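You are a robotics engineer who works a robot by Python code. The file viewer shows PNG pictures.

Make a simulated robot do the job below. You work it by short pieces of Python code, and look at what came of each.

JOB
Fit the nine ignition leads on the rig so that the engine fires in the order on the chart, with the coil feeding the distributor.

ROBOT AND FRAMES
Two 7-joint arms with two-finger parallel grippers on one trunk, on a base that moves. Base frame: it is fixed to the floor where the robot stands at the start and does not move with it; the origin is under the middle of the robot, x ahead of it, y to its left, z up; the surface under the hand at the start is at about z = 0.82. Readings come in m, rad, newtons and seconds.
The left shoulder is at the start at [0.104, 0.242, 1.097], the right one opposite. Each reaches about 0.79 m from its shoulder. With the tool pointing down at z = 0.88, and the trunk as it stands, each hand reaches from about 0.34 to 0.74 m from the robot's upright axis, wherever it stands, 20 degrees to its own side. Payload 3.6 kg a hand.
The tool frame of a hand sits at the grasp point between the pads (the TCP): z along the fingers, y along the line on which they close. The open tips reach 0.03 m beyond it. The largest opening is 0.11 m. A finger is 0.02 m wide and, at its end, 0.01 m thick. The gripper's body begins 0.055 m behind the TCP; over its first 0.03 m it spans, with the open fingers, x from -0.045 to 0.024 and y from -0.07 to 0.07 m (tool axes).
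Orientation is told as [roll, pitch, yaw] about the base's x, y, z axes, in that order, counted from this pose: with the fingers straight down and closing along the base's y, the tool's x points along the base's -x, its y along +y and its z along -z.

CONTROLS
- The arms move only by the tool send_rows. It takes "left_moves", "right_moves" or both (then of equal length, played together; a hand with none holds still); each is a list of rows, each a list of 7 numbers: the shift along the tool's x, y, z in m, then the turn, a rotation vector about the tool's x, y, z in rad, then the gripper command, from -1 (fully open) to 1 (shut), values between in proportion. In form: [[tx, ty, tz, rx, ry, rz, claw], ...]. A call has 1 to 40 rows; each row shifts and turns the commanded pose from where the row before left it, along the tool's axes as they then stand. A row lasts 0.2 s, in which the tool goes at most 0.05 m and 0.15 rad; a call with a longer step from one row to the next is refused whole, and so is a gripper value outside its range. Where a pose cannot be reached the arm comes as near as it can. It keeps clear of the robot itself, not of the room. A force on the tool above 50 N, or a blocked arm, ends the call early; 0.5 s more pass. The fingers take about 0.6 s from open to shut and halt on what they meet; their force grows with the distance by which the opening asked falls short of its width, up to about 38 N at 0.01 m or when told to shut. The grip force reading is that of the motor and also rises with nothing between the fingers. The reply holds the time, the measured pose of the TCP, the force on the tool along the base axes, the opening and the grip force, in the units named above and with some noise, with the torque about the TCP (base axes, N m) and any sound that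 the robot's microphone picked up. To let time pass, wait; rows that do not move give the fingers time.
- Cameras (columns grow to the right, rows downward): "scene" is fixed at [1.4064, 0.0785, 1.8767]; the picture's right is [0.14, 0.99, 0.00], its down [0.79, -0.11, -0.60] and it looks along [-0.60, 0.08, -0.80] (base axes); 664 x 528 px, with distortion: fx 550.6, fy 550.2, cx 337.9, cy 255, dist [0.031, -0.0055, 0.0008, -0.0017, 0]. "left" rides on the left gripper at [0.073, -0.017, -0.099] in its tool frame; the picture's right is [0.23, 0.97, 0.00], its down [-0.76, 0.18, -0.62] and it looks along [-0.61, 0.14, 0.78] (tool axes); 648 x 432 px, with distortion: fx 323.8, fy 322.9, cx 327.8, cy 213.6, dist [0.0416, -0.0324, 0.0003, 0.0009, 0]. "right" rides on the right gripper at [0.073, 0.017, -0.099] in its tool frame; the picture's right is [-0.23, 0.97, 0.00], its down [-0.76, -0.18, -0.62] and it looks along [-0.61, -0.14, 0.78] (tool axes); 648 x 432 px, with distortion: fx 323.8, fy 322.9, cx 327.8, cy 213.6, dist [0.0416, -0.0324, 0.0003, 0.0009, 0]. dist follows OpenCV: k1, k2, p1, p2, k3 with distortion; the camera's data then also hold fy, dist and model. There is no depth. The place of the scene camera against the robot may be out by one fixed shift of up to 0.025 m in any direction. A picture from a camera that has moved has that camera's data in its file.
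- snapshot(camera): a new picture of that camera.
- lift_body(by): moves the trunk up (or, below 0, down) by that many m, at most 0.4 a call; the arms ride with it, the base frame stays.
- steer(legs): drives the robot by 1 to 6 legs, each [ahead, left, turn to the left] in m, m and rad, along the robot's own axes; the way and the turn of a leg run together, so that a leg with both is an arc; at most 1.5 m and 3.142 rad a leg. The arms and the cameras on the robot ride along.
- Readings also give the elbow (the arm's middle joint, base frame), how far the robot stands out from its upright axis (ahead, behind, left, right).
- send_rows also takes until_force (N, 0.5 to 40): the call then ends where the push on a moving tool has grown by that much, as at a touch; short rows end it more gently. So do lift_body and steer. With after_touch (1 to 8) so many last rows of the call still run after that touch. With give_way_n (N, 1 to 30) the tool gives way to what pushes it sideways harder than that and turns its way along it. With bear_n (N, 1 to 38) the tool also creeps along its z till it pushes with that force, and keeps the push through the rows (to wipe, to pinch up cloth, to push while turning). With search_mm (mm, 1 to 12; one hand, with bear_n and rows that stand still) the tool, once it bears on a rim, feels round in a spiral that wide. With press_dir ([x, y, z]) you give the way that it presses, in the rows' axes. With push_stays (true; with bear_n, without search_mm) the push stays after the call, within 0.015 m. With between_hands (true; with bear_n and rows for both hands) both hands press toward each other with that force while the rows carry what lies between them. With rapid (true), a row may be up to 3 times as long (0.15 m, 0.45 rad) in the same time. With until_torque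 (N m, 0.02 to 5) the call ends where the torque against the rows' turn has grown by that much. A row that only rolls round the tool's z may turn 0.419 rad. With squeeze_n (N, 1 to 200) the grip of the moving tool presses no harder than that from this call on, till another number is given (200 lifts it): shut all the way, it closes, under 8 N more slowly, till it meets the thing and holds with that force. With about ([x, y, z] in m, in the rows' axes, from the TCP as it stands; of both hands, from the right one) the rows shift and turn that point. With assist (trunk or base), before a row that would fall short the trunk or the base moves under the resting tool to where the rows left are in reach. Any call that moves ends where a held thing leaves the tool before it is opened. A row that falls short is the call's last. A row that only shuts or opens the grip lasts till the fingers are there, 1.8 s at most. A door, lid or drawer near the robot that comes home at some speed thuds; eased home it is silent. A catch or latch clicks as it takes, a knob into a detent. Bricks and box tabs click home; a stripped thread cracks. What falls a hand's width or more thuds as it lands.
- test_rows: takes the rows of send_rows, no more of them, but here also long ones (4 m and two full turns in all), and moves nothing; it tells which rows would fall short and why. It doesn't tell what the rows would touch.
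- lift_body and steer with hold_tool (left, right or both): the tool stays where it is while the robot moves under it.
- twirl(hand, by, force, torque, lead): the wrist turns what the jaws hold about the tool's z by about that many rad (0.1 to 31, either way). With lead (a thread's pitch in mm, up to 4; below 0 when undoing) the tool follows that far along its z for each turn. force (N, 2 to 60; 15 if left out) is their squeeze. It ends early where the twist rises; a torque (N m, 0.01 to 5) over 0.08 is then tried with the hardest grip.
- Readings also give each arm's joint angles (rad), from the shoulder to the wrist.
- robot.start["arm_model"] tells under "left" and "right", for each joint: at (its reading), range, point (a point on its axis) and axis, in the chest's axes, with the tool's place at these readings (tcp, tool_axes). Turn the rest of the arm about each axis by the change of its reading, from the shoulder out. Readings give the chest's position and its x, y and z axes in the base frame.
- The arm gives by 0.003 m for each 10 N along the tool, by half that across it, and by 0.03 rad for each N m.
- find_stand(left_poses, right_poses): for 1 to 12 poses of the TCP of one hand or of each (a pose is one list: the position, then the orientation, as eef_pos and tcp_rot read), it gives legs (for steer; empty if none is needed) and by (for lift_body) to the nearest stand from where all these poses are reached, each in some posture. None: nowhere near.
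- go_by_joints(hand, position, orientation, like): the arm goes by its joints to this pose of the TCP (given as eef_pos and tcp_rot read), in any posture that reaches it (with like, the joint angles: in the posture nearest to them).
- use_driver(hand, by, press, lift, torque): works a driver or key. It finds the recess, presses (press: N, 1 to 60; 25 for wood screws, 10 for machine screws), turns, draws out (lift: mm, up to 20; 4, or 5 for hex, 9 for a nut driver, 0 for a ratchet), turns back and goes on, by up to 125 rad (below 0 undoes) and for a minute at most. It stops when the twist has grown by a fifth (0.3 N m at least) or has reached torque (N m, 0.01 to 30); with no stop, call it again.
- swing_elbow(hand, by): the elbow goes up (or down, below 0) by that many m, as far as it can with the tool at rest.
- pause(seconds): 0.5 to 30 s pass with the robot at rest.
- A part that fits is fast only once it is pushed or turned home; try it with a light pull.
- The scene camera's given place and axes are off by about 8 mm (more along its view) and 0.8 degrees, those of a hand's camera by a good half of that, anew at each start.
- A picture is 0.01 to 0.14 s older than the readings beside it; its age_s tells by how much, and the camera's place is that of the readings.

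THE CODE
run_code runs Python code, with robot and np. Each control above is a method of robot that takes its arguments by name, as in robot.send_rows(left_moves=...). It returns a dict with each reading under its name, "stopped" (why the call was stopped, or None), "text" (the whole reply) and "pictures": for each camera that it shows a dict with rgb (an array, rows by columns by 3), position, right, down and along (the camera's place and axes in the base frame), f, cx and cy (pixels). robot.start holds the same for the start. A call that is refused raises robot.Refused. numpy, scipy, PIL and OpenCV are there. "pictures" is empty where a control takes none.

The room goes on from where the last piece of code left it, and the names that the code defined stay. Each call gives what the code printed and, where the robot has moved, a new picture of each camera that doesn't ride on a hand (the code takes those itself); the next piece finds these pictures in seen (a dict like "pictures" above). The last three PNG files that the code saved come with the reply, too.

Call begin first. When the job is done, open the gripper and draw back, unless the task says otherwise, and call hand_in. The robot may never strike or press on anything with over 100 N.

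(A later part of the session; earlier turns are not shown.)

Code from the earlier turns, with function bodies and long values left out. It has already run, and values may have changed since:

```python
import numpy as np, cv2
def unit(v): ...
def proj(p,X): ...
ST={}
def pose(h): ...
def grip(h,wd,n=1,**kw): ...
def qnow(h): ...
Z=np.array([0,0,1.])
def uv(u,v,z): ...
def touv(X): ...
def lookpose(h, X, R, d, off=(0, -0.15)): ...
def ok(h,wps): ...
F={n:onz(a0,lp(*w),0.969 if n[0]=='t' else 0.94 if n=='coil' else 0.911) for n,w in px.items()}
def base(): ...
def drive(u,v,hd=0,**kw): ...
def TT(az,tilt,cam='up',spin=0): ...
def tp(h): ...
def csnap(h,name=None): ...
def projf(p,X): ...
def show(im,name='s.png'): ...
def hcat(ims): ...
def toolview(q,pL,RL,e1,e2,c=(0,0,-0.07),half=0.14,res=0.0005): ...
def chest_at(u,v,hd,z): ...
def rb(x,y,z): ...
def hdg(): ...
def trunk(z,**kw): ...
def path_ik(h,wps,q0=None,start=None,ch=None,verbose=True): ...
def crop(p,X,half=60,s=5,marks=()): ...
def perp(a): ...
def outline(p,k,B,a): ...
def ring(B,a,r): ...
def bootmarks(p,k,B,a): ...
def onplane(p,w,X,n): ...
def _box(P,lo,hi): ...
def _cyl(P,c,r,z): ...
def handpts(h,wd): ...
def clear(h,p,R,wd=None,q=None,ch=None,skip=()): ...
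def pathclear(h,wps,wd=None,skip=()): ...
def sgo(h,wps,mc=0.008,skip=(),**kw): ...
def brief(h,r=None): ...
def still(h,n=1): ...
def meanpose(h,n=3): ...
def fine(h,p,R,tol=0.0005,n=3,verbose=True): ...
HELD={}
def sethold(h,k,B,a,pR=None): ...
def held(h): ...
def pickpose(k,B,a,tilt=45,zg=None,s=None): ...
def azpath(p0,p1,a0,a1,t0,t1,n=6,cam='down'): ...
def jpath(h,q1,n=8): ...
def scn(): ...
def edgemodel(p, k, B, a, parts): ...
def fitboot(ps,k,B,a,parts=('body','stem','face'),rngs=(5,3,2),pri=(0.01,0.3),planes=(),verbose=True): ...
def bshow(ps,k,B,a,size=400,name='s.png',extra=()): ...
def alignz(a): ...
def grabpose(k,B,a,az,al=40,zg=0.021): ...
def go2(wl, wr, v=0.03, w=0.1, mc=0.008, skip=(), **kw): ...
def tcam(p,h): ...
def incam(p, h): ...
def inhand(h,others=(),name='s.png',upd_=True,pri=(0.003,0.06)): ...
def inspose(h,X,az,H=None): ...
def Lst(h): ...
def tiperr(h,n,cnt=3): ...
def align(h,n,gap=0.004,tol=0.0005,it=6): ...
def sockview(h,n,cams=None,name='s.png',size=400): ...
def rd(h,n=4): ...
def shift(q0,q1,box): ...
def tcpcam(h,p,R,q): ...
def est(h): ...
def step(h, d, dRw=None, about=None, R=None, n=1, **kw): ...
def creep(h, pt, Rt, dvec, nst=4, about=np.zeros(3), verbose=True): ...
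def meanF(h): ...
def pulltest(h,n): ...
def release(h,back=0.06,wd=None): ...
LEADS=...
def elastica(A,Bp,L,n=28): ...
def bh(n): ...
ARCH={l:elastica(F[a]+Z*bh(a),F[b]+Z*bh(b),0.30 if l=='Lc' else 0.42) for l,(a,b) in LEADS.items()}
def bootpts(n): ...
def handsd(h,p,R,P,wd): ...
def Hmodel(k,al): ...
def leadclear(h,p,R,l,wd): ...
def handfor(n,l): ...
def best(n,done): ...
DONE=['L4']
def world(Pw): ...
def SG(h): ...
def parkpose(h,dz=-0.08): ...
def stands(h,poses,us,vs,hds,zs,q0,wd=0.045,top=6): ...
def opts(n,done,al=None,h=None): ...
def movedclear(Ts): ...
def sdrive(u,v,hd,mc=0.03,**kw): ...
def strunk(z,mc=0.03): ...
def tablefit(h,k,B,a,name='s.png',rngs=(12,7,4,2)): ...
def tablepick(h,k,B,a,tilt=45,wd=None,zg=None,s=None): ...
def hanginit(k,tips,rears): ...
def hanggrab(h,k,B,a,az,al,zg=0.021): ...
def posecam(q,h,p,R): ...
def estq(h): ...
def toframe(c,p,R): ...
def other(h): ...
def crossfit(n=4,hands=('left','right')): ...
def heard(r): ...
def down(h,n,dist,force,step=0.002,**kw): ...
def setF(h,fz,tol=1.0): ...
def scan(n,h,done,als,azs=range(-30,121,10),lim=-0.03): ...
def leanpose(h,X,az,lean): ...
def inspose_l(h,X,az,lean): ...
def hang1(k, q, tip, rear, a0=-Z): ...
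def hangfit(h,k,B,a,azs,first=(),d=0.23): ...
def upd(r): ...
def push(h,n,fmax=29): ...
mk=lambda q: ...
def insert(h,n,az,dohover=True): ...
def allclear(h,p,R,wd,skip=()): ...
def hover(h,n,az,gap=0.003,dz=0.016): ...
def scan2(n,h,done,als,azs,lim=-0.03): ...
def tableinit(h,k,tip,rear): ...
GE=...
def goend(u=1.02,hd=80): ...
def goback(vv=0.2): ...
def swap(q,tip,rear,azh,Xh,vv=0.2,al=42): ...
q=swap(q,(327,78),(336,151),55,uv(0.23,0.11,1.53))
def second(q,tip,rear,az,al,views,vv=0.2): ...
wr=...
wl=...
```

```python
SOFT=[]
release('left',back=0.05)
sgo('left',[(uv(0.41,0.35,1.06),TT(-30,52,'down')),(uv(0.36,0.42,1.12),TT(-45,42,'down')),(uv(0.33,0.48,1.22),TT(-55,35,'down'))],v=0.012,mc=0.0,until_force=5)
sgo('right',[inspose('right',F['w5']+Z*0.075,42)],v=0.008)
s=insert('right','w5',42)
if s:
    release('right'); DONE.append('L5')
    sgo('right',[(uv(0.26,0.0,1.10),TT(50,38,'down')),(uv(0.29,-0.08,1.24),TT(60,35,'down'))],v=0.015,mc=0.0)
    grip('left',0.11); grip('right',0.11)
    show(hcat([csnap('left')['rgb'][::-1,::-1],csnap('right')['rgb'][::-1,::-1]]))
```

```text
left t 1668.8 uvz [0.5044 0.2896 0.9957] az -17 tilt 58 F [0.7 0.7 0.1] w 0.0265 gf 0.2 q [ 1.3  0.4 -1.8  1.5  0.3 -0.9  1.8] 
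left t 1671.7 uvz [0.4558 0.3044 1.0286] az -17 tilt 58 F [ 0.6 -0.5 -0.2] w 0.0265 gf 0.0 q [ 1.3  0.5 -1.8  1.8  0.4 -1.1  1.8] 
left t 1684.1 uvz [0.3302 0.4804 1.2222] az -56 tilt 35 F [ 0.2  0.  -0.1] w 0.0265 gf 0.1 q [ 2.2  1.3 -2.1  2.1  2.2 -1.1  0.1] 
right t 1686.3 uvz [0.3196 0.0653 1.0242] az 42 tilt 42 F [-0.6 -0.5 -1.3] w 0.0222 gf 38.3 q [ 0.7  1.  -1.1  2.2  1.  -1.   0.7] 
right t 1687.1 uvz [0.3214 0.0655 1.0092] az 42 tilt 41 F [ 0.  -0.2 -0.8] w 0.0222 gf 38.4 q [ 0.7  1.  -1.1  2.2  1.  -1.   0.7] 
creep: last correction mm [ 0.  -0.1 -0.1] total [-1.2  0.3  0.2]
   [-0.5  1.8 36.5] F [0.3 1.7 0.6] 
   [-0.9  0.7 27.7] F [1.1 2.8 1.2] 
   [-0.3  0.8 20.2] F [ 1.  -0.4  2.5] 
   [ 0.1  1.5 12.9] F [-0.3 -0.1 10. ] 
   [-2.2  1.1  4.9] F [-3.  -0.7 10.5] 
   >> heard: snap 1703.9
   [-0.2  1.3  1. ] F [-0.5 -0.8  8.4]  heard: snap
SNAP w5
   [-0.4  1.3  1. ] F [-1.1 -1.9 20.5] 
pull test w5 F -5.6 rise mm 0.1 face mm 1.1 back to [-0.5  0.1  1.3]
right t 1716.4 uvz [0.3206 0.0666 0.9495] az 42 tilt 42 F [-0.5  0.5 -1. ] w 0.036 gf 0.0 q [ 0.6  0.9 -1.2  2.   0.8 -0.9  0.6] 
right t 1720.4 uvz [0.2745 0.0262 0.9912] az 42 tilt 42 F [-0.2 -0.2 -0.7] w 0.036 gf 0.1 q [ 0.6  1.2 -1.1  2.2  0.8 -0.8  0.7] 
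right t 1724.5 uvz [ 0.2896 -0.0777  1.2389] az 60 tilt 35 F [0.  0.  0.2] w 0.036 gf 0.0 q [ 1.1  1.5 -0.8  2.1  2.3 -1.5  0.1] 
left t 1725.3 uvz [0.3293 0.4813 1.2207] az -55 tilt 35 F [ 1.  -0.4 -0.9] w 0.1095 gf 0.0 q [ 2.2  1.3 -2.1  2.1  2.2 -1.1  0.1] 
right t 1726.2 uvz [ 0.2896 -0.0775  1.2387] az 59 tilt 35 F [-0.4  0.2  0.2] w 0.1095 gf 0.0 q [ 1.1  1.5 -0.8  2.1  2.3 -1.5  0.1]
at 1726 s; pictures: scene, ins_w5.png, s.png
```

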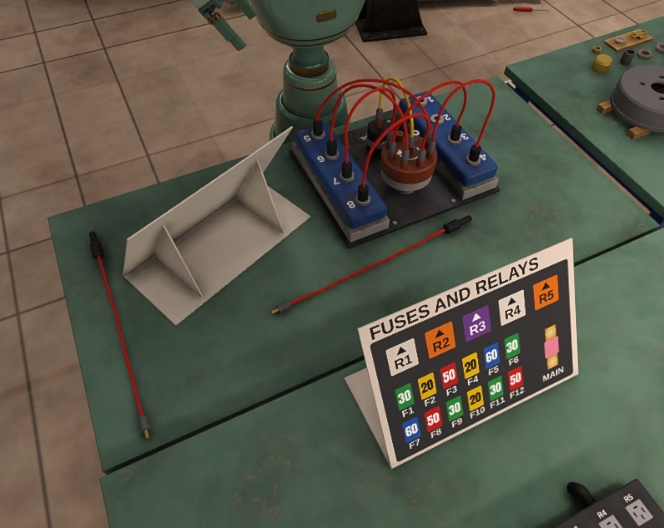

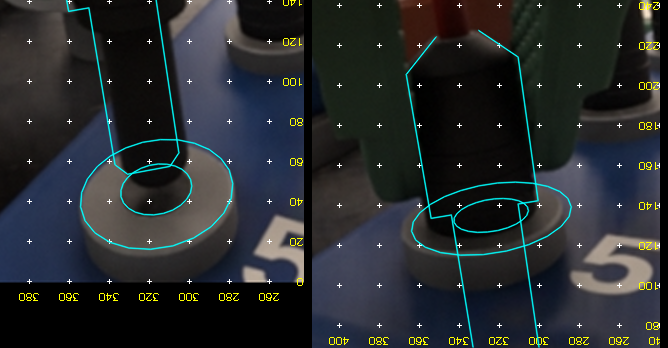

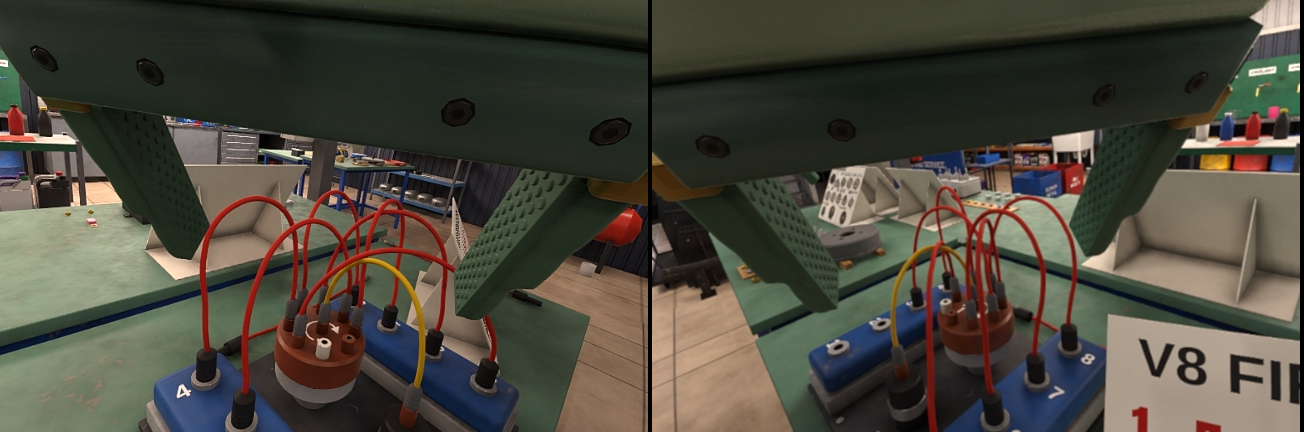

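```python
B,a=GE['A']; p,R=pickpose('g',B,a,tilt=-25,zg=0.027,s=-0.013); print(clear('left',p,R,0.036))
o=stands('left',[(p+Z*0.1,R),(p,R)],[1.0,1.1],[-0.96],[55,70,85],[1.15,1.25],[1.1,0.8,-1.1,1.0,1.5,-1.3,0.8],top=4)
B,a=GE['G']; p,R=pickpose('g',B,a,tilt=0,zg=0.0225,s=-0.013)
o=stands('left',[(p+Z*0.1,R),(p,R)],[0.65,0.8],[-0.99],[0,20,40],[1.3,1.38],[1.1,0.8,-1.1,1.4,1.8,-1.8,-2],top=4)
```

```text
(0.0016, 'table')
(1.1, -0.96, 55, 1.25, 0.71, (0.04, 'chart'), [0.62, 1.18, -0.78, 0.74, 1.71, -0.85, 0.27])
(1.1, -0.96, 85, 1.15, 0.34, (0.041, 'chart'), [1.43, 0.45, -0.88, 0.38, 1.33, -1.22, 0.26])
(1.1, -0.96, 55, 1.15, 0.9, (0.02, 'chart'), [0.86, 1.56, -1.1, 1.16, 1.86, -0.87, 0.47])
(1.1, -0.96, 70, 1.15, 0.95, (0.014, 'chart'), [1.11, 1.05, -0.87, 0.98, 1.52, -1.26, 0.55])
(0.65, -0.99, 0, 1.38, 0.54, (0.071, 'chart'), [0.29, 1.3, -1.29, 1.65, 1.23, -0.78, -2.37])
(0.8, -0.99, 20, 1.38, 0.44, (0.059, 'chart'), [0.38, 1.24, -1.39, 1.75, 1.11, -0.88, -2.49])
(0.8, -0.99, 0, 1.38, 0.34, (0.119, 'chart'), [0.01, 1.46, -1.44, 1.85, 0.48, -0.48, -1.79])
(0.65, -0.99, 0, 1.3, 0.31, (0.066, 'chart'), [0.32, 1.55, -1.23, 1.96, 1.25, -0.82, -2.27])
at 1726 s; pictures: none, as the robot has not moved
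```

```python
def goend(u,v,hd):
    strunk(1.42)
    sgo('right',[parkpose('right',-0.08)],quiet=True); sgo('left',[parkpose('left',-0.08)],quiet=True)
    sdrive(-0.2,-0.3,0); sdrive(-0.2,-1.03,0); sdrive(u,-1.03,hd); sdrive(u,v,hd)
goend(1.1,-0.965,60)
B,a=GE['A']; p,R=pickpose('g',B,a,tilt=-25,zg=0.027,s=-0.013)
sgo('left',[(uv(0.86,-0.45,1.18),R)])
strunk(1.25)
w=[(uv(0.77,-0.27,0.98),R),(p+Z*0.09+a*0.07,R)]; print(pathclear('left',w))
sgo('left',w,v=0.02,mc=0.02); grip('left',0.07,2); print(touv(ST['left_elbow']),clear('left',*pose('left'),q=qnow('left')))
B,a=tablefit('left','g',B,a,rngs=(7,4,2))
```

```text
chest [-0.1566, 0.1881, 1.4146] [0.954, 0.2992, -0.0203] None
base uv [-0.2032 -0.2961] -0.3 None
base uv [-0.1946 -1.0306] 0.0 None
base uv [ 1.1117 -0.9965] 61.7 None
base uv [ 1.095  -0.9654] 60.2 None
left t 1754.4 uvz [ 0.8598 -0.4483  1.1776] az 90 tilt 25 F [-0.1  0.4 -0.9] w 0.1095 gf 0.1 q [ 1.2  1.7 -1.5  2.3  1.4 -1.4  1.6] 
chest [1.341, -0.5592, 1.2527] [0.2143, 0.9722, -0.0948] None
(0.0136, 'chart')
Traceback (most recent call last):
  File "code118", line 11, in <module>
    sgo('left',w,v=0.02,mc=0.02); grip('left',0.07,2); print(touv(ST['left_elbow']),clear('left',*pose('left'),q=qnow('left')))
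    ~~~^^^^^^^^^^^^^^^^^^^^^^^^^
Exception: clearance (0.0136, 'chart')
at 1757 s; pictures: scene
```

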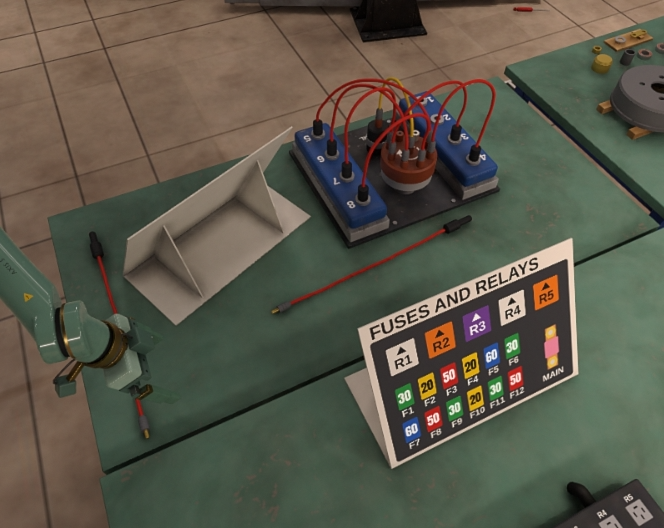

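```python
sgo('left',[(uv(0.86,-0.22,1.0),R)],v=0.02,mc=0.02); print(touv(ST['left_elbow']))
for w in ([(p+Z*0.09+a*0.05,R)],[(p+Z*0.09,R)],[(p+Z*0.09,R),(p,R)]): print(pathclear('left',w,skip=('table',))); path_ik('left',w[-1:])
```

```text
left t 1760.0 uvz [ 0.8602 -0.2197  0.998 ] az 90 tilt 25 F [ 0.4 -0.2  0.4] w 0.1095 gf 0.0 q [ 0.9  1.2 -0.7  1.3  1.5 -1.5  1. ] 
[ 0.7293 -0.5569  1.1695]
(0.02, 'chart')
   [ 0.55  1.39 -0.69  1.26  1.6  -1.04  0.67] m 1.17 e 0.0000 elbow [ 0.68 -0.6   1.19]
(0.03, 'chart')
   [ 0.79  1.16 -0.65  0.9   1.54 -1.2   0.48] m 0.87 e 0.0000 elbow [ 0.72 -0.56  1.16]
(0.03, 'chart')
   [ 0.81  0.96 -0.64  0.55  1.47 -0.98  0.2 ] m 0.52 e 0.0000 elbow [ 0.77 -0.55  1.12]
at 1760 s; pictures: scene
```

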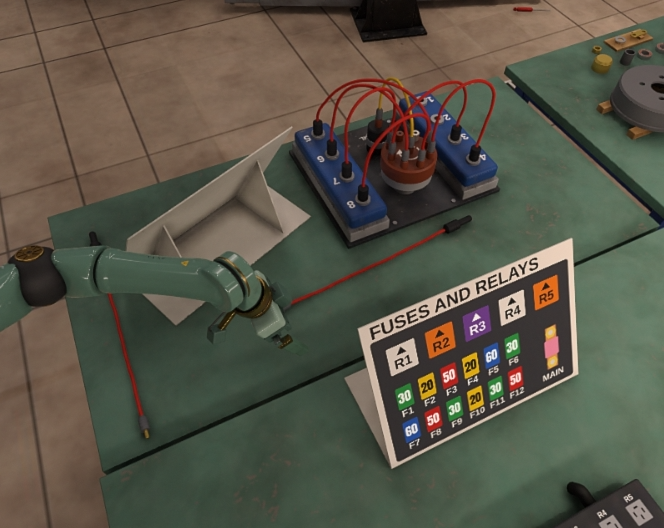

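```python
grip('left',0.05,2)
sgo('left',[(p+Z*0.09,R),(p+Z*0.035+a*0.02,R)],v=0.015,mc=0.02); print(clear('left',*pose('left'),q=qnow('left'),skip=('table',)))
B,a=tablefit('left','g',B,a,rngs=(7,4,2))
```

```text
left t 1760.9 uvz [ 0.8613 -0.2202  0.9978] az 90 tilt 25 F [ 0.4 -0.1  0.4] w 0.0505 gf 0.2 q [ 0.9  1.2 -0.7  1.3  1.5 -1.5  1. ] 
Traceback (most recent call last):
  File "code120", line 3, in <module>
    sgo('left',[(p+Z*0.09,R),(p+Z*0.035+a*0.02,R)],v=0.015,mc=0.02); print(clear('left',*pose('left'),q=qnow('left'),skip=('table',)))
    ~~~^^^^^^^^^^^^^^^^^^^^^^^^^^^^^^^^^^^^^^^^^^^^^^^^^^^^^^^^^^^^
Exception: clearance (0.0164, 'chart')
at 1761 s; pictures: scene
```

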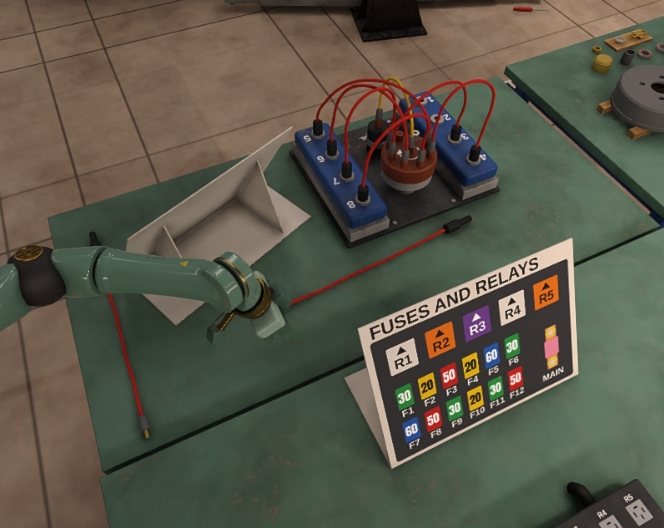

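```python
sgo('left',[(p+Z*0.09,R),(p+Z*0.035,R)],v=0.015,mc=0.02); print(clear('left',*pose('left'),q=qnow('left'),skip=('table',)))
B,a=tablefit('left','g',B,a,rngs=(7,4,2))
```

```text
left t 1764.1 uvz [ 0.7318 -0.1966  0.8874] az 90 tilt 25 F [-0.1  0.3  0. ] w 0.0505 gf 0.1 q [ 0.8  1.1 -0.6  0.7  1.5 -1.1  0.3] 
(0.0376, 'chart')
fit g [ 0.7324 -0.1986  0.8284] [ 0.0945 -0.988   0.1225] med res 0.27 n 38 / 38
at 1764 s; pictures: scene, s.png
```

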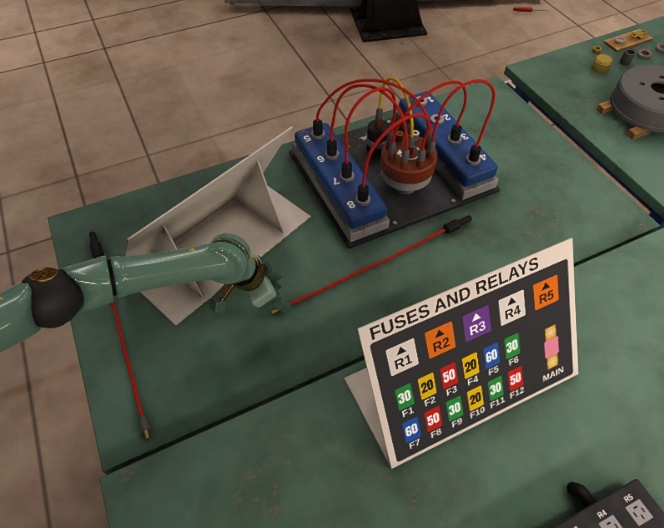

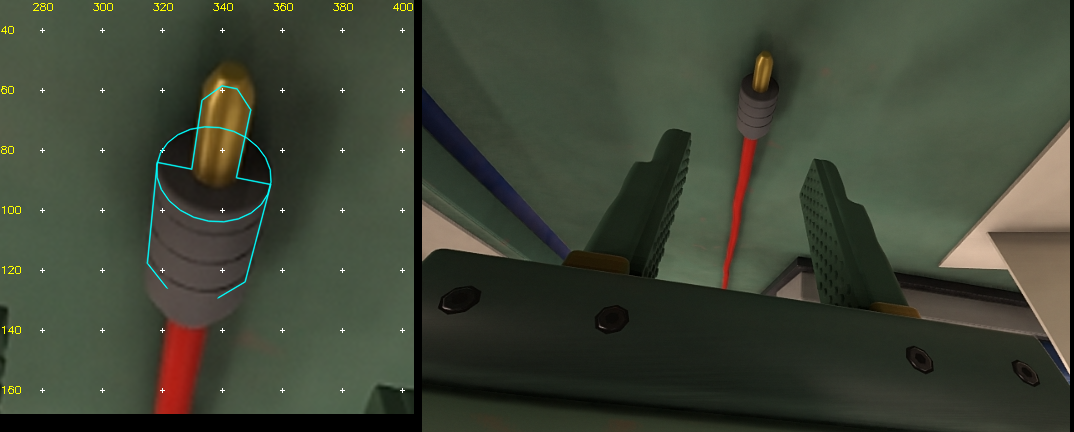

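```python
a=unit(a*[1,1,0])
_=tablepick('left','g',B,a,tilt=-25,zg=0.027,s=-0.013)
sgo('left',[(uv(0.80,-0.21,0.96),None),(uv(0.86,-0.30,1.08),TT(85,15,'down'))],v=0.012,w=0.06)
q=goback()
```

```text
left t 1764.9 uvz [ 0.732  -0.1965  0.887 ] az 90 tilt 25 F [-0.  -0.1 -0.1] w 0.0361 gf 0.1 q [ 0.8  1.  -0.6  0.7  1.5 -1.1  0.3] 
left t 1765.6 uvz [ 0.7315 -0.1975  0.8887] az 95 tilt 25 F [ 0.4  0.1 -0.2] w 0.0361 gf 0.1 q [ 0.8  1.1 -0.7  0.8  1.4 -1.1  0.5] 
fit g [ 0.7316 -0.1985  0.8283] [ 0.0911 -0.9958 -0.0048] med res 0.33 n 37 / 38
creep: last correction mm [-0.1 -0.1  0.3] total [-0.7  0.9 -0.2]
left t 1770.9 uvz [ 0.7329 -0.1988  0.8514] az 95 tilt 25 F [ 0.3 -0.6  1.2] w 0.0361 gf 0.1 q [ 0.8  1.  -0.7  0.6  1.4 -1.   0.3] stopped in row 9 (left hand): the force on the tool changed by as much as was asked; the commanded pose now lies on the row's line, as far along as the tool got
off plan mm [ 1.  -1.2 -1.1]
left t 1772.5 uvz [ 0.733  -0.1985  0.8519] az 95 tilt 25 F [-0.6 -0.1  0.4] w 0.0146 gf 38.4 q [ 0.8  1.  -0.7  0.6  1.4 -1.   0.3] 
in hand [0.0101 0.0009 0.021 ] [ 0.9062 -0.0043 -0.4228] alpha 115.0
left t 1774.4 uvz [ 0.7312 -0.1976  0.8918] az 95 tilt 25 F [-0.7  0.7 -0.9] w 0.0146 gf 38.1 q [ 0.8  1.1 -0.6  0.8  1.4 -1.1  0.5] 
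left in hand B [ 0.0119 -0.0001  0.0202] dB mm [ 1.8 -0.1 -0.9] a [ 0.9193  0.0069 -0.3936] alpha 113.2 tip [0.0266 0.     0.0139]
left t 1779.7 uvz [ 0.8606 -0.2984  1.0778] az 85 tilt 15 F [ 0.2  0.7 -0.5] w 0.0146 gf 38.4 q [ 0.9  1.4 -0.7  1.6  1.9 -1.9  1.2] 
chest [1.3332, -0.5908, 1.581] [0.2153, 0.9766, -0.0017] None
left t 1792.1 uvz [ 1.1661 -0.5221  1.5502] az -0 tilt 30 F [-1.3 -0.  -1. ] w 0.0146 gf 37.8 q [ 1.3  0.8 -0.8  2.   2.3 -2.1  0.8] 
base uv [-0.1933 -1.0396] 0.3 None
base uv [-0.2181  0.186 ] -0.0 None
base uv [-0.169  0.203] -0.2 None
left t 1816.3 uvz [0.2907 0.3411 1.601 ] az -90 tilt 40 F [0.1 0.3 0.3] w 0.0146 gf 37.9 q [ 1.4  0.6 -0.7  1.6  2.6 -2.2  0.3] 
right t 1819.6 uvz [0.2528 0.0478 1.3303] az 80 tilt 35 F [-0.2  0.1  0.2] w 0.1095 gf 0.0 q [ 0.7  0.8 -0.7  1.9  1.9 -1.6 -0.1]
at 1828 s; pictures: scene, s.png, s2.png
```

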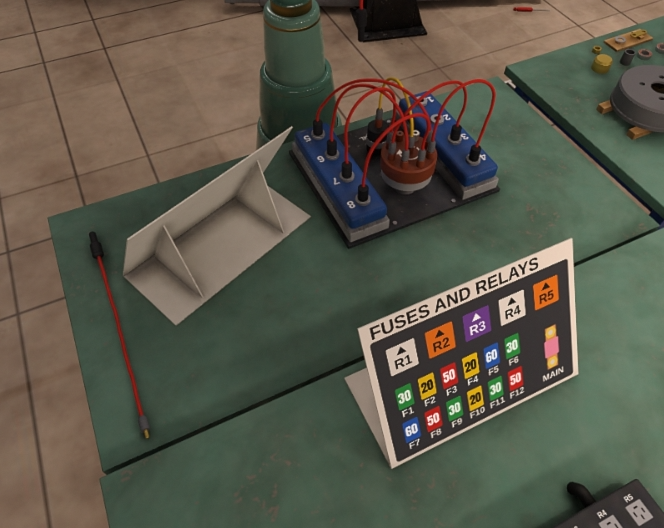

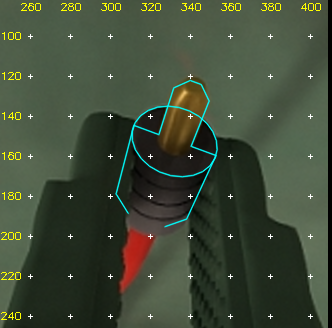

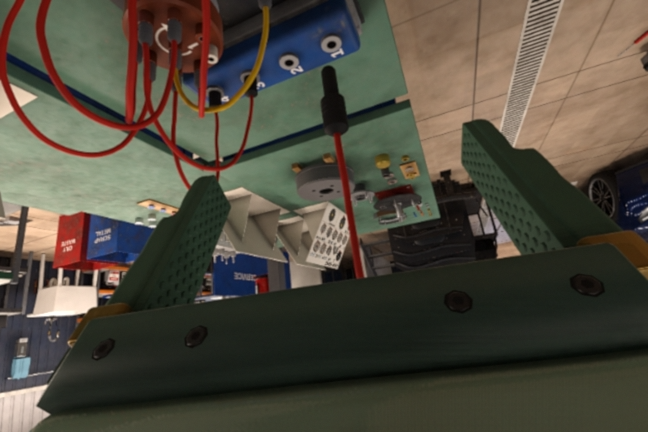

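```python
def swap(q,tip,rear,azh,Xh,vv=0.2,al=42):
    B,a=hang1('b',q,tip,rear)
    B,a,im=hangfit('right','b',B,a,[55,105],first=[q])
    im2=hanggrab('right','b',B,a,85,al); show(hcat([im[:,-290:],im2]))
    H=HELD['left']; alL=np.degrees(np.arctan2(H['a'][0],H['a'][2]))
    wl=[inspose_l('left',uv(0.29,vv+0.16,1.45),-90,alL-62),inspose_l('left',uv(0.30,vv+0.09,1.26),-90,max(14,alL-85))]
    wr=[inspose_l('right',uv(0.28,vv-0.08,1.37),85,3),inspose_l('right',uv(0.28,vv-0.11,1.54),85,6)]
    go2(wl,wr,v=0.012,w=0.05)
    grip('left',0.03,2); grip('left',0.11,2); HELD.pop('left')
    sgo('left',[(pose('left')[0]+uv(-0.01,0.12,0.02),None)],v=0.015)
    sgo('right',[inspose_l('right',Xh,azh,8)],v=0.008,w=0.04)
    R=TT(-50,35,'down'); X=Xh+0.185*uv(np.cos(np.radians(azh)),np.sin(np.radians(azh)),0)-Z*0.285
    sgo('left',[(lookpose('left',X,R,0.28,(0,-0.25)),R)],v=0.02)
    upd(robot.pause(seconds=10))
    q=csnap('left','g1'); show(q['rgb'],'s2.png'); print('expected',proj(q,X)); return q
q=swap(q,(328,66),(337,136),22,uv(0.21,0.18,1.54))
```

```text
fit b [0.2916 0.2112 1.1582] [-0.0177 -0.0168 -0.9997] med res 0.22 n 42 / 42
fit b [0.2908 0.2083 1.1604] [-0.021   0.0002 -0.9998] med res 0.25 n 84 / 84
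fit b [0.2902 0.2075 1.1612] [-0.0042  0.0197 -0.9998] med res 0.24 n 126 / 126
right t 1833.6 uvz [0.3068 0.1282 1.2397] az 105 tilt 36 F [-0.8 -0.4  0.9] w 0.0602 gf 0.0 q [ 0.8  0.4 -0.9  1.2  1.9 -1.7 -0.7] 
creep: last correction mm [-0.8 -0.2 -0.1] total [-0.   0.8  0.4]
right t 1839.1 uvz [0.2902 0.1924 1.1966] az 86 tilt 43 F [ 0.   0.8 -0.4] w 0.0223 gf 37.8 q [ 0.6  0.3 -0.9  1.4  1.6 -1.3 -0.6] 
in hand [0.0141 0.0014 0.0351] [ 0.6707 -0.0027  0.7417] alpha 42.1
right in hand B [0.0139 0.0005 0.0361] dB mm [-0.3  0.5  1.1] a [0.6895 0.009  0.7242] alpha 43.6 tip [0.0428 0.0008 0.0666]
left t 1847.1 uvz [0.2987 0.3108 1.2704] az -90 tilt 85 F [0.7 0.3 0.2] w 0.0146 gf 37.9 q [ 0.4  0.2 -0.   1.1  2.3 -1.9 -0.9] 
right t 1847.1 uvz [0.2765 0.0837 1.5755] az 84 tilt 36 F [-0.7  1.  -0.4] w 0.0223 gf 37.8 q [ 1.4  0.7 -0.9  1.7  2.4 -2.   0.2] 
left t 1847.8 uvz [0.2985 0.311  1.2703] az -90 tilt 85 F [-0.9 -0.  -0.4] w 0.0306 gf 0.0 q [ 0.4  0.2 -0.   1.1  2.3 -1.9 -0.9] 
left t 1848.8 uvz [0.2982 0.3106 1.2708] az -90 tilt 85 F [ 0.2 -0.4  0. ] w 0.1093 gf 0.0 q [ 0.4  0.2 -0.   1.1  2.3 -1.9 -0.9] 
left t 1851.3 uvz [0.288  0.4317 1.2923] az -90 tilt 85 F [ 0.4  0.9 -0.3] w 0.1093 gf 0.0 q [ 0.5  0.4 -0.   1.1  2.6 -2.2 -0.8] 
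right t 1857.2 uvz [0.2042 0.1768 1.5779] az 21 tilt 34 F [ 0.1 -0.  -0.8] w 0.0223 gf 37.5 q [ 1.9  0.4 -1.4  2.1  2.1 -1.9  1.9] 
left t 1860.0 uvz [0.2951 0.3365 1.3576] az -50 tilt 35 F [-0.  -0.8  0.6] w 0.1093 gf 0.1 q [ 0.6  0.4 -0.4  2.   1.5 -2.   0.5] 
expected [328.3143 133.66  ]
at 1870 s; pictures: scene, s.png, s2.png
```

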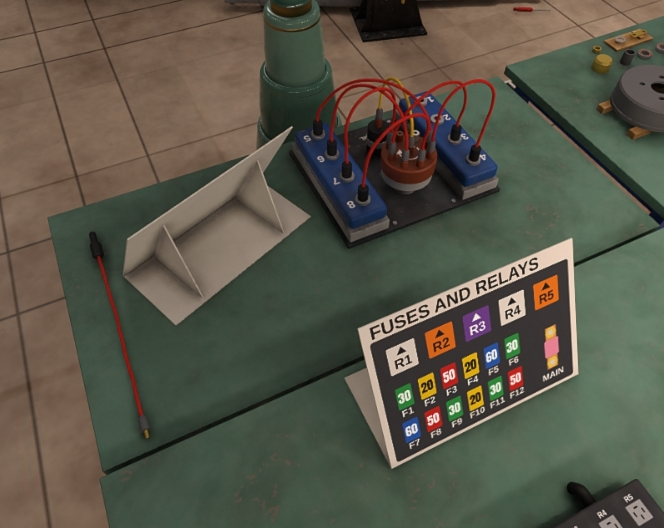

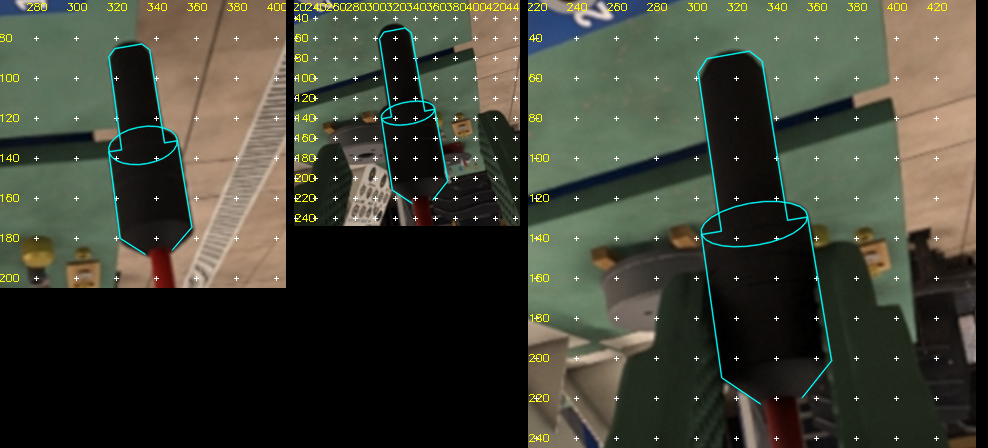

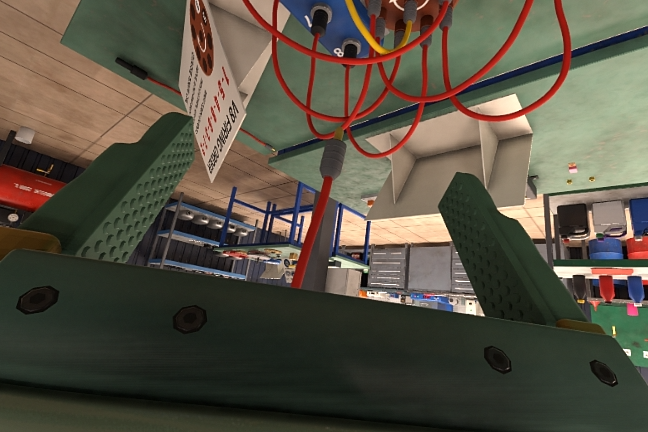

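```python
second(q,(340,127),(327,178),14,57,[-25,5])
trunk(1.32,hold_tool='both')
drive(-0.12,0.30,0,hold_tool='both')
for az in(-68,-64,-60,-56,-52):
    for dz in (0.03,0): print(az,dz,allclear('left',*inspose('left',F['t7']+Z*dz,az),0.024,('t7',)))
wl=[inspose('left',uv(0.39,0.37,1.17),-55),inspose('left',uv(0.425,0.315,1.025),-60),inspose('left',uv(0.462,0.252,1.008),-60)]
wr=[inspose('right',uv(0.28,0.21,1.22),30),inspose('right',uv(0.28,0.24,1.13),20),inspose('right',uv(0.285,0.255,1.10),20)]
for h,w in(('left',wl),('right',wr)): print(pathclear(h,w),pathclear(h,w,skip=tuple(LEADS)),ok(h,w))
```

```text
fit g [0.3826 0.2584 1.2657] [-0.0117  0.1412 -0.9899] med res 0.22 n 37 / 38
fit g [0.3842 0.2567 1.266 ] [ 0.0725  0.0455 -0.9963] med res 0.26 n 75 / 76
fit g [0.3843 0.2566 1.266 ] [ 0.0685  0.0451 -0.9966] med res 0.26 n 113 / 114
left t 1874.8 uvz [0.3032 0.2456 1.3449] az 5 tilt 35 F [0.9 0.3 1.1] w 0.0502 gf 0.0 q [ 0.5 -0.1 -0.7  1.9  0.8 -2.4  1.6] 
creep: last correction mm [ 0.5  0.3 -0.4] total [ 0.5  0.  -0.3]
left t 1880.2 uvz [0.3667 0.2509 1.2911] az 15 tilt 62 F [-0.2 -0.9  0. ] w 0.015 gf 38.2 q [ 0.7  0.1 -1.1  1.6  0.2 -1.8  1.8] 
in hand [0.0131 0.0008 0.0283] [0.8405 0.0023 0.5418] alpha 57.2
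left in hand B [ 0.0153 -0.      0.0271] dB mm [ 2.2 -0.  -1.2] a [ 0.8391 -0.0336  0.543 ] alpha 57.1 tip [ 0.0288 -0.0006  0.0357]
left t 1886.8 uvz [0.3272 0.3221 1.2882] az -45 tilt 57 F [-1.4  0.3 -0.5] w 0.015 gf 37.8 q [ 1.   0.9 -1.5  1.9  0.7 -0.5  0.8] 
right t 1886.8 uvz [0.3189 0.15   1.2963] az 45 tilt 42 F [-1.2 -0.1 -0.1] w 0.0222 gf 38.1 q [ 1.   0.6 -1.3  1.8  1.1 -1.1  0.7] 
left tip moved mm [1.  0.1 1.5] sd [0.3 0.1 0.5] alpha 57.2 -> 56.7 B [0.0142 0.0002 0.0297]
right tip moved mm [-1.8  0.4  2.7] sd [0.5 0.  0.3] alpha 42.1 -> 41.0 B [0.013  0.0003 0.0373]
chest [-0.2025, 0.1501, 1.3225] [0.9539, 0.2952, -0.0539] None
base uv [-0.1209  0.2991] -0.2 None
-68 0.03 ({'L4': 49, 'L8': 71, 'L6': 64, 'L3': 9, 'L7': 21, 'Lc': 20, 'L5': 18}, (0.0223, 'boot_tc'))
-68 0 ({'L4': 51, 'L8': 72, 'L6': 65, 'L3': 21, 'L7': 23, 'Lc': 21, 'L5': 23}, (0.015, 't0'))
-64 0.03 ({'L4': 55, 'L8': 71, 'L6': 64, 'L3': 9, 'L7': 21, 'Lc': 15, 'L5': 20}, (0.023, 'boot_tc'))
-64 0 ({'L4': 57, 'L8': 72, 'L6': 65, 'L3': 22, 'L7': 23, 'Lc': 16, 'L5': 25}, (0.0144, 't0'))
-60 0.03 ({'L4': 60, 'L8': 71, 'L6': 65, 'L3': 12, 'L7': 20, 'Lc': 10, 'L5': 22}, (0.0238, 'boot_tc'))
-60 0 ({'L4': 62, 'L8': 72, 'L6': 66, 'L3': 26, 'L7': 23, 'Lc': 11, 'L5': 28}, (0.014, 't0'))
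-56 0.03 ({'L4': 63, 'L8': 71, 'L6': 66, 'L3': 18, 'L7': 20, 'Lc': 6, 'L5': 24}, (0.0248, 'boot_tc'))
-56 0 ({'L4': 63, 'L8': 71, 'L6': 67, 'L3': 30, 'L7': 23, 'Lc': 6, 'L5': 30}, (0.0135, 't0'))
-52 0.03 ({'L4': 63, 'L8': 71, 'L6': 67, 'L3': 24, 'L7': 20, 'Lc': 2, 'L5': 25}, (0.0258, 'boot_tc'))
-52 0 ({'L4': 64, 'L8': 72, 'L6': 68, 'L3': 34, 'L7': 22, 'Lc': 2, 'L5': 32}, (0.0126, 't0'))
(0.014, 'L3') (0.0416, 't0') (True, 'every row is in reach')
(0.1, 'Lc') (0.1587, 'boot_coil') (True, 'every row is in reach')
at 1896 s; pictures: scene, s.png
```

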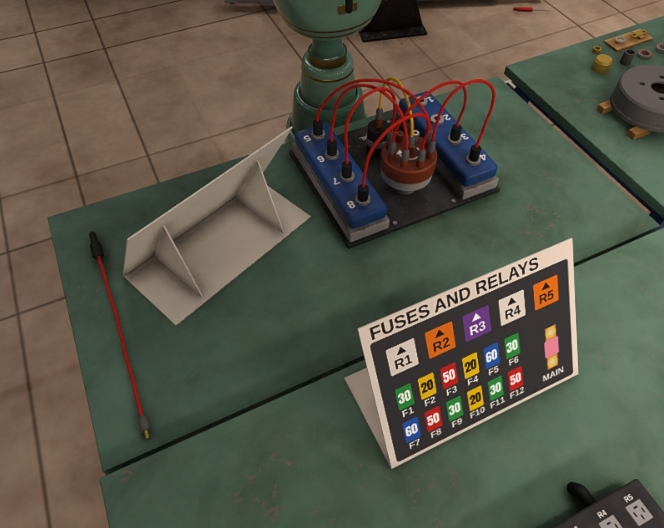

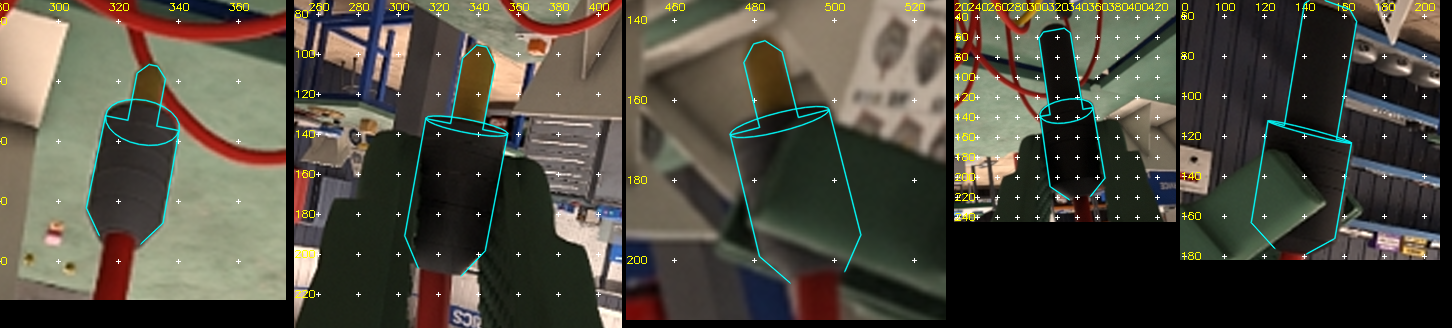

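```python
wl=[inspose('left',uv(0.385,0.37,1.17),-55),inspose('left',uv(0.42,0.315,1.025),-60),inspose('left',uv(0.462,0.252,1.008),-62)]
go2(wl,wr,v=0.01,w=0.05,mc=0.005)
SOFT=['L3','Lc']
s=insert('left','t7',-62)
show(hcat([crop(scn(),uv(0.42,0.26,1.05),100,2),csnap('right')['rgb'][::-1,::-1]]))
```

```text
left t 1904.3 uvz [0.4527 0.2665 1.0354] az -61 tilt 57 F [ 0.  -0.5  0.8] w 0.015 gf 38.2 q [ 1.3  0.4 -1.7  1.3  1.6 -0.3 -0.1] 
right t 1904.3 uvz [0.2705 0.2509 1.1366] az 20 tilt 41 F [-0.3  0.2 -0.9] w 0.0223 gf 37.8 q [ 1.4  0.5 -1.5  2.4  1.3 -1.9  2. ] 
left t 1905.3 uvz [0.4658 0.2473 1.0323] az -62 tilt 57 F [ 0.5 -0.3  0.3] w 0.015 gf 38.2 q [ 1.3  0.3 -1.7  1.2  1.7 -0.4 -0.2] 
creep: last correction mm [ 0.2 -0.4 -0.2] total [ 0.1 -0.  -0.3]
   [ 1.3  1.1 14.6] F [-2.9 -0.  -0.6] stop
   [-0.7  1.6 12.6] F [-0.4 -0.1 -0.4] stop
   [-0.6  0.7 12. ] F [-3.4  3.3  2.9] 
   [-1.1  1.1  8.3] F [-0.7  0.4  2.7] 
   [0.4 0.4 4.6] F [-1.   0.   8.7] 
   [0.1 1.2 4.9] F [-0.9 -0.  11.8] 
   >> heard: snap 1922.4
   [-0.8  1.2 -0.8] F [ 0.1  1.  10.4]  heard: snap
SNAP t7
   [-0.9  1.3 -0.8] F [ 0.6 -0.1 18.5] 
pull test t7 F -4.4 rise mm 0.7 face mm -0.0 back to [0.2 2.4 0.3]
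at 1936 s; pictures: scene, ins_t7.png, s.png
```

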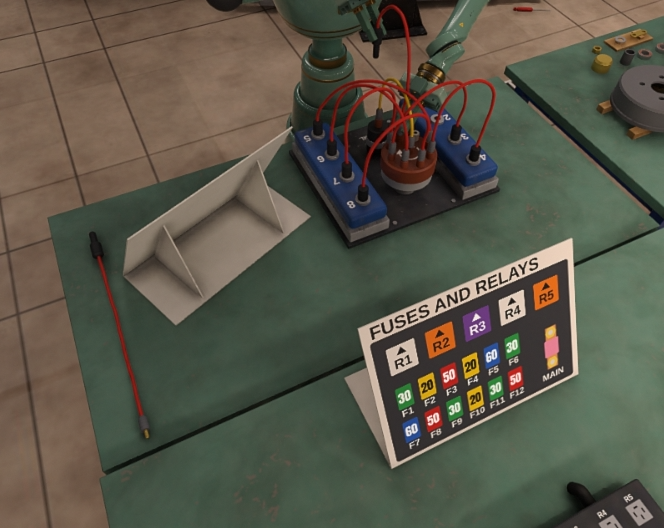

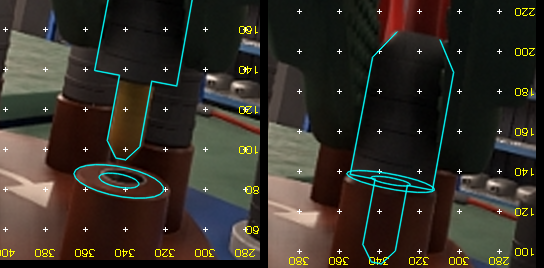

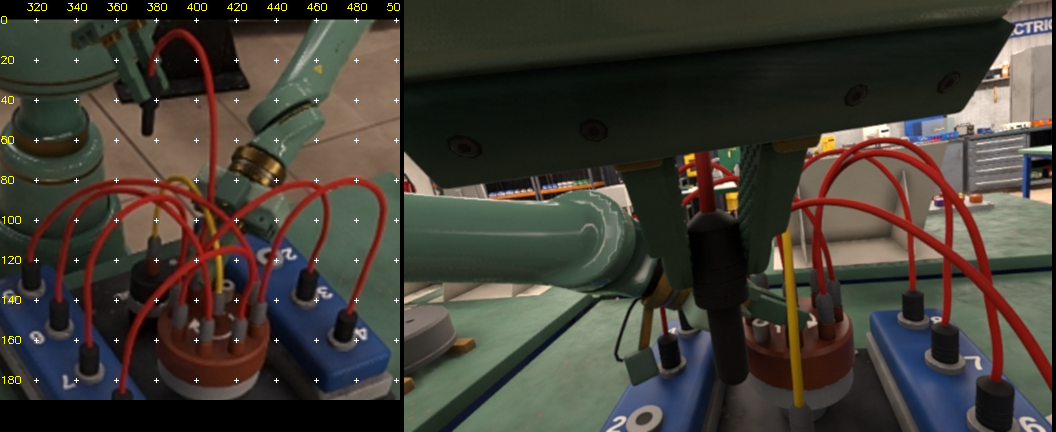

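```python
SOFT=[]
release('left',back=0.05)
sgo('left',[(uv(0.39,0.39,1.08),TT(-62,52,'down')),(uv(0.35,0.50,1.15),TT(-62,42,'down')),(uv(0.32,0.62,1.22),TT(-55,35,'down'))],v=0.012,mc=0.0,until_force=5)
drive(-0.12,0.42,0,hold_tool='right')
w=[inspose('right',uv(0.35,0.37,1.08),5),inspose('right',F['w2']+Z*0.075,-5)]; print(pathclear('right',w+[inspose('right',F['w2'],-5)],skip=('w2',)))
sgo('right',w,v=0.008,w=0.04)
im=crop(scn(),uv(0.44,0.3,1.05),100,3)
s=insert('right','w2',-5)
show(hcat([im,csnap('left')['rgb'][::-1,::-1]]))
```

```text
left t 1937.5 uvz [0.4639 0.2467 0.9981] az -62 tilt 57 F [ 0.2 -0.3 -0.3] w 0.0256 gf 0.0 q [ 1.2  0.3 -1.6  1.1  1.7 -0.4 -0.4] 
left t 1940.4 uvz [0.4407 0.2922 1.033 ] az -62 tilt 57 F [-0.4  0.2 -0.6] w 0.0256 gf 0.1 q [ 1.3  0.5 -1.7  1.4  1.6 -0.3 -0.1] 
left t 1956.8 uvz [0.3198 0.6214 1.2204] az -55 tilt 35 F [-0.3 -0.2  0. ] w 0.0256 gf 0.1 q [ 1.8  1.4 -1.6  2.   2.3 -1.3 -0. ] 
base uv [-0.1196  0.3922] -0.2 None
(0.0144, 'bankL')
right t 1966.2 uvz [0.3937 0.3883 1.026 ] az -5 tilt 41 F [-0.4  0.1  0.1] w 0.0219 gf 38.6 q [ 1.3  0.2 -1.6  1.6  1.  -1.8  2.2] 
right t 1966.9 uvz [0.3928 0.3854 1.0135] az -5 tilt 41 F [-0.   0.5 -0.5] w 0.0219 gf 37.9 q [ 1.2  0.2 -1.6  1.6  1.  -1.8  2.2] 
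creep: last correction mm [-0.4 -0.3 -0. ] total [ 0.2  0.5 -0.5]
   [ 0.  -0.4 35.5] F [1.3 0.6 0.2] 
   [ 0.   1.3 26.4] F [1.6 2.4 1.5] 
   [ 0.7 -0.9 17.7] F [0.  0.  5.3] 
   [-0.1  1.3 11.6] F [-0.   0.9  9.9] 
   [0.5 1.  7.5] F [-1.3 -0.2 10.4] 
   [-0.7  0.5  3.7] F [-0.2 -0.2  8.7] 
   >> heard: snap 1985.3
   [-0.2  0.9  1.3] F [-1.2  0.2 13.1]  heard: snap
SNAP w2
   [-0.2  1.   1.3] F [-1.   0.3 20.6] 
pull test w2 F -8.1 rise mm 0.0 face mm 1.4 back to [-0.7 -1.9  1.9]
at 2000 s; pictures: scene, ins_w2.png, s.png
```

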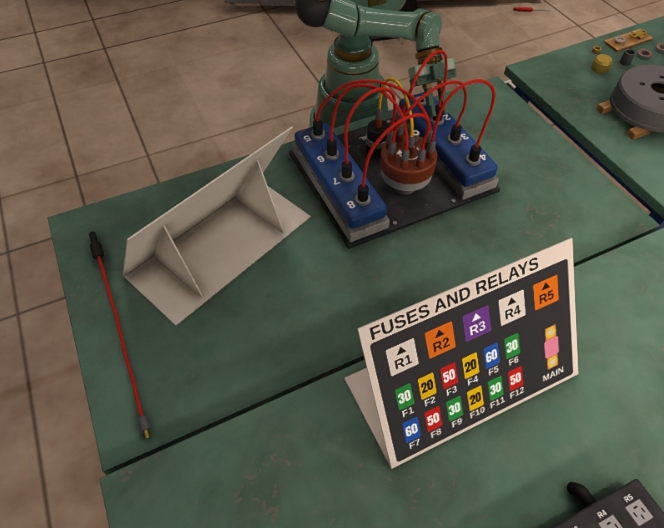

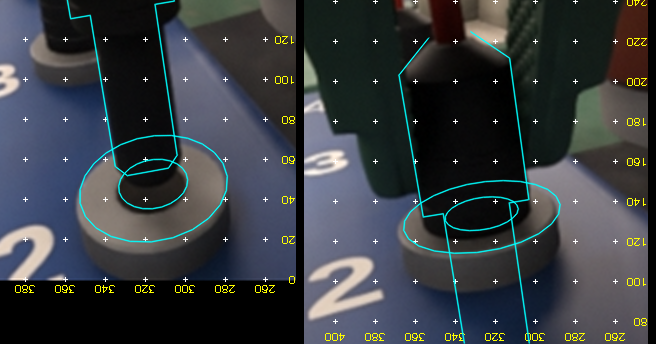

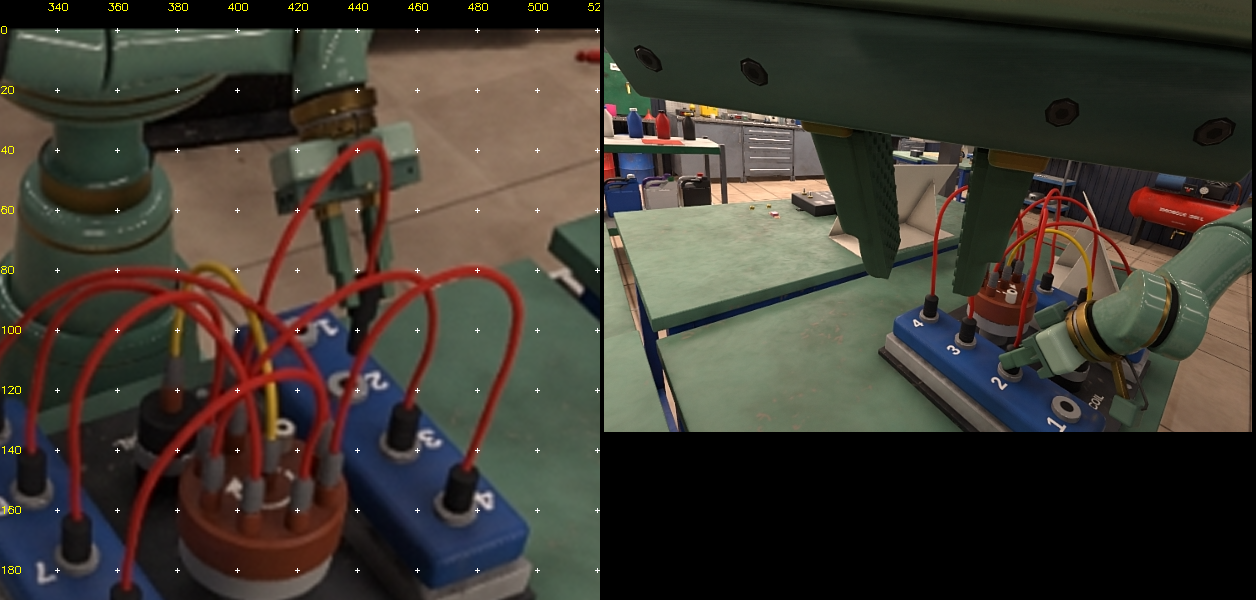

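```python
release('right'); DONE.append('L2')
sgo('right',[(uv(0.30,0.36,1.08),TT(10,40,'down')),(uv(0.28,0.25,1.2),TT(30,38,'down'))],v=0.015,mc=0.0)
grip('left',0.11); grip('right',0.11)
def archview(q):
    im=cv2.resize(q['rgb'],None,fx=1.5,fy=1.5,interpolation=cv2.INTER_CUBIC)
    for l in('L2','Lc','L5','L3'):
        for w in projf(q,ARCH[l])[::2]*1.5: cv2.circle(im,(int(w[0]),int(w[1])),1,(0,255,255),-1)
    return im[::-1,::-1][200:]
sgo('left',[(uv(0.33,0.53,1.13),TT(-60,35,'down'))],v=0.02)
show(np.vstack([archview(csnap('left')),archview(csnap('right'))]),'s2.png')
sgo('left',[(uv(0.32,0.62,1.22),TT(-55,35,'down'))],v=0.02); sgo('right',[(uv(0.28,0.10,1.26),TT(55,35,'down'))],v=0.02)
goend(0.72,-1.0,5)
B,a=GE['G']; p,R=pickpose('g',B,a,tilt=0,zg=0.0225,s=-0.013)
w=[(uv(0.95,-0.62,1.22),TT(-110,10,'down')),(uv(0.93,-0.55,1.10),R)]; path_ik('left',w); print(ok('left',w),pathclear('left',w))
```

```text
right t 2000.7 uvz [0.3943 0.388  0.9518] az -6 tilt 41 F [-0.3 -1.   0.7] w 0.0359 gf 0.0 q [ 1.2  0.2 -1.7  1.5  0.9 -1.6  2.1] 
right t 2004.3 uvz [0.3345 0.3929 0.9944] az -6 tilt 41 F [ 0.2 -0.2 -0.4] w 0.0359 gf 0.0 q [ 1.1  0.2 -1.7  1.8  1.  -2.   2.4] 
right t 2008.4 uvz [0.2794 0.2481 1.199 ] az 30 tilt 38 F [-0.4 -0.5 -0.1] w 0.0359 gf 0.0 q [ 1.5  1.  -1.3  2.4  1.6 -1.6  1.4] 
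left t 2009.5 uvz [0.3199 0.7136 1.2191] az -55 tilt 35 F [-0.1  0.3  0.2] w 0.1097 gf 0.1 q [ 1.8  1.4 -1.6  2.   2.3 -1.3 -0. ] 
right t 2010.5 uvz [0.2796 0.2481 1.1986] az 30 tilt 38 F [-0.8 -0.3  0.2] w 0.1095 gf 0.0 q [ 1.5  1.  -1.3  2.4  1.6 -1.6  1.4] 
left t 2013.1 uvz [0.3297 0.5309 1.1303] az -60 tilt 35 F [ 0.7 -0.2  0. ] w 0.1097 gf 0.0 q [ 1.6  0.9 -1.7  2.1  1.7 -1.   0.4] 
left t 2014.8 uvz [0.3205 0.6186 1.2211] az -55 tilt 35 F [0.1 0.3 0.6] w 0.1097 gf 0.0 q [ 1.8  1.2 -1.6  2.1  2.1 -1.2  0.3] 
right t 2017.1 uvz [0.2814 0.1028 1.2609] az 55 tilt 35 F [-0.3 -0.   0.2] w 0.1095 gf 0.0 q [ 1.5  1.4 -1.1  2.1  2.3 -1.5  0.2] 
chest [-0.2242, 0.3416, 1.4196] [0.9547, 0.297, -0.0187] None
base uv [-0.1975 -0.303 ] -0.6 None
base uv [-0.2071 -1.0161] -1.6 None
base uv [ 0.7337 -1.0293] 5.1 None
base uv [ 0.7151 -0.999 ] 5.0 None
   [ 1.16  1.62 -1.2   2.32  2.26 -1.77 -0.76] m 0.19 e 0.0000 elbow [ 0.71 -0.45  1.42]
   [ 0.88  1.67 -1.4   2.21  1.65 -1.31 -2.25] m 0.19 e 0.0000 elbow [ 0.7  -0.45  1.43]
(True, 'every row is in reach') (0.1733, 'chart')
at 2043 s; pictures: scene, s2.png
```

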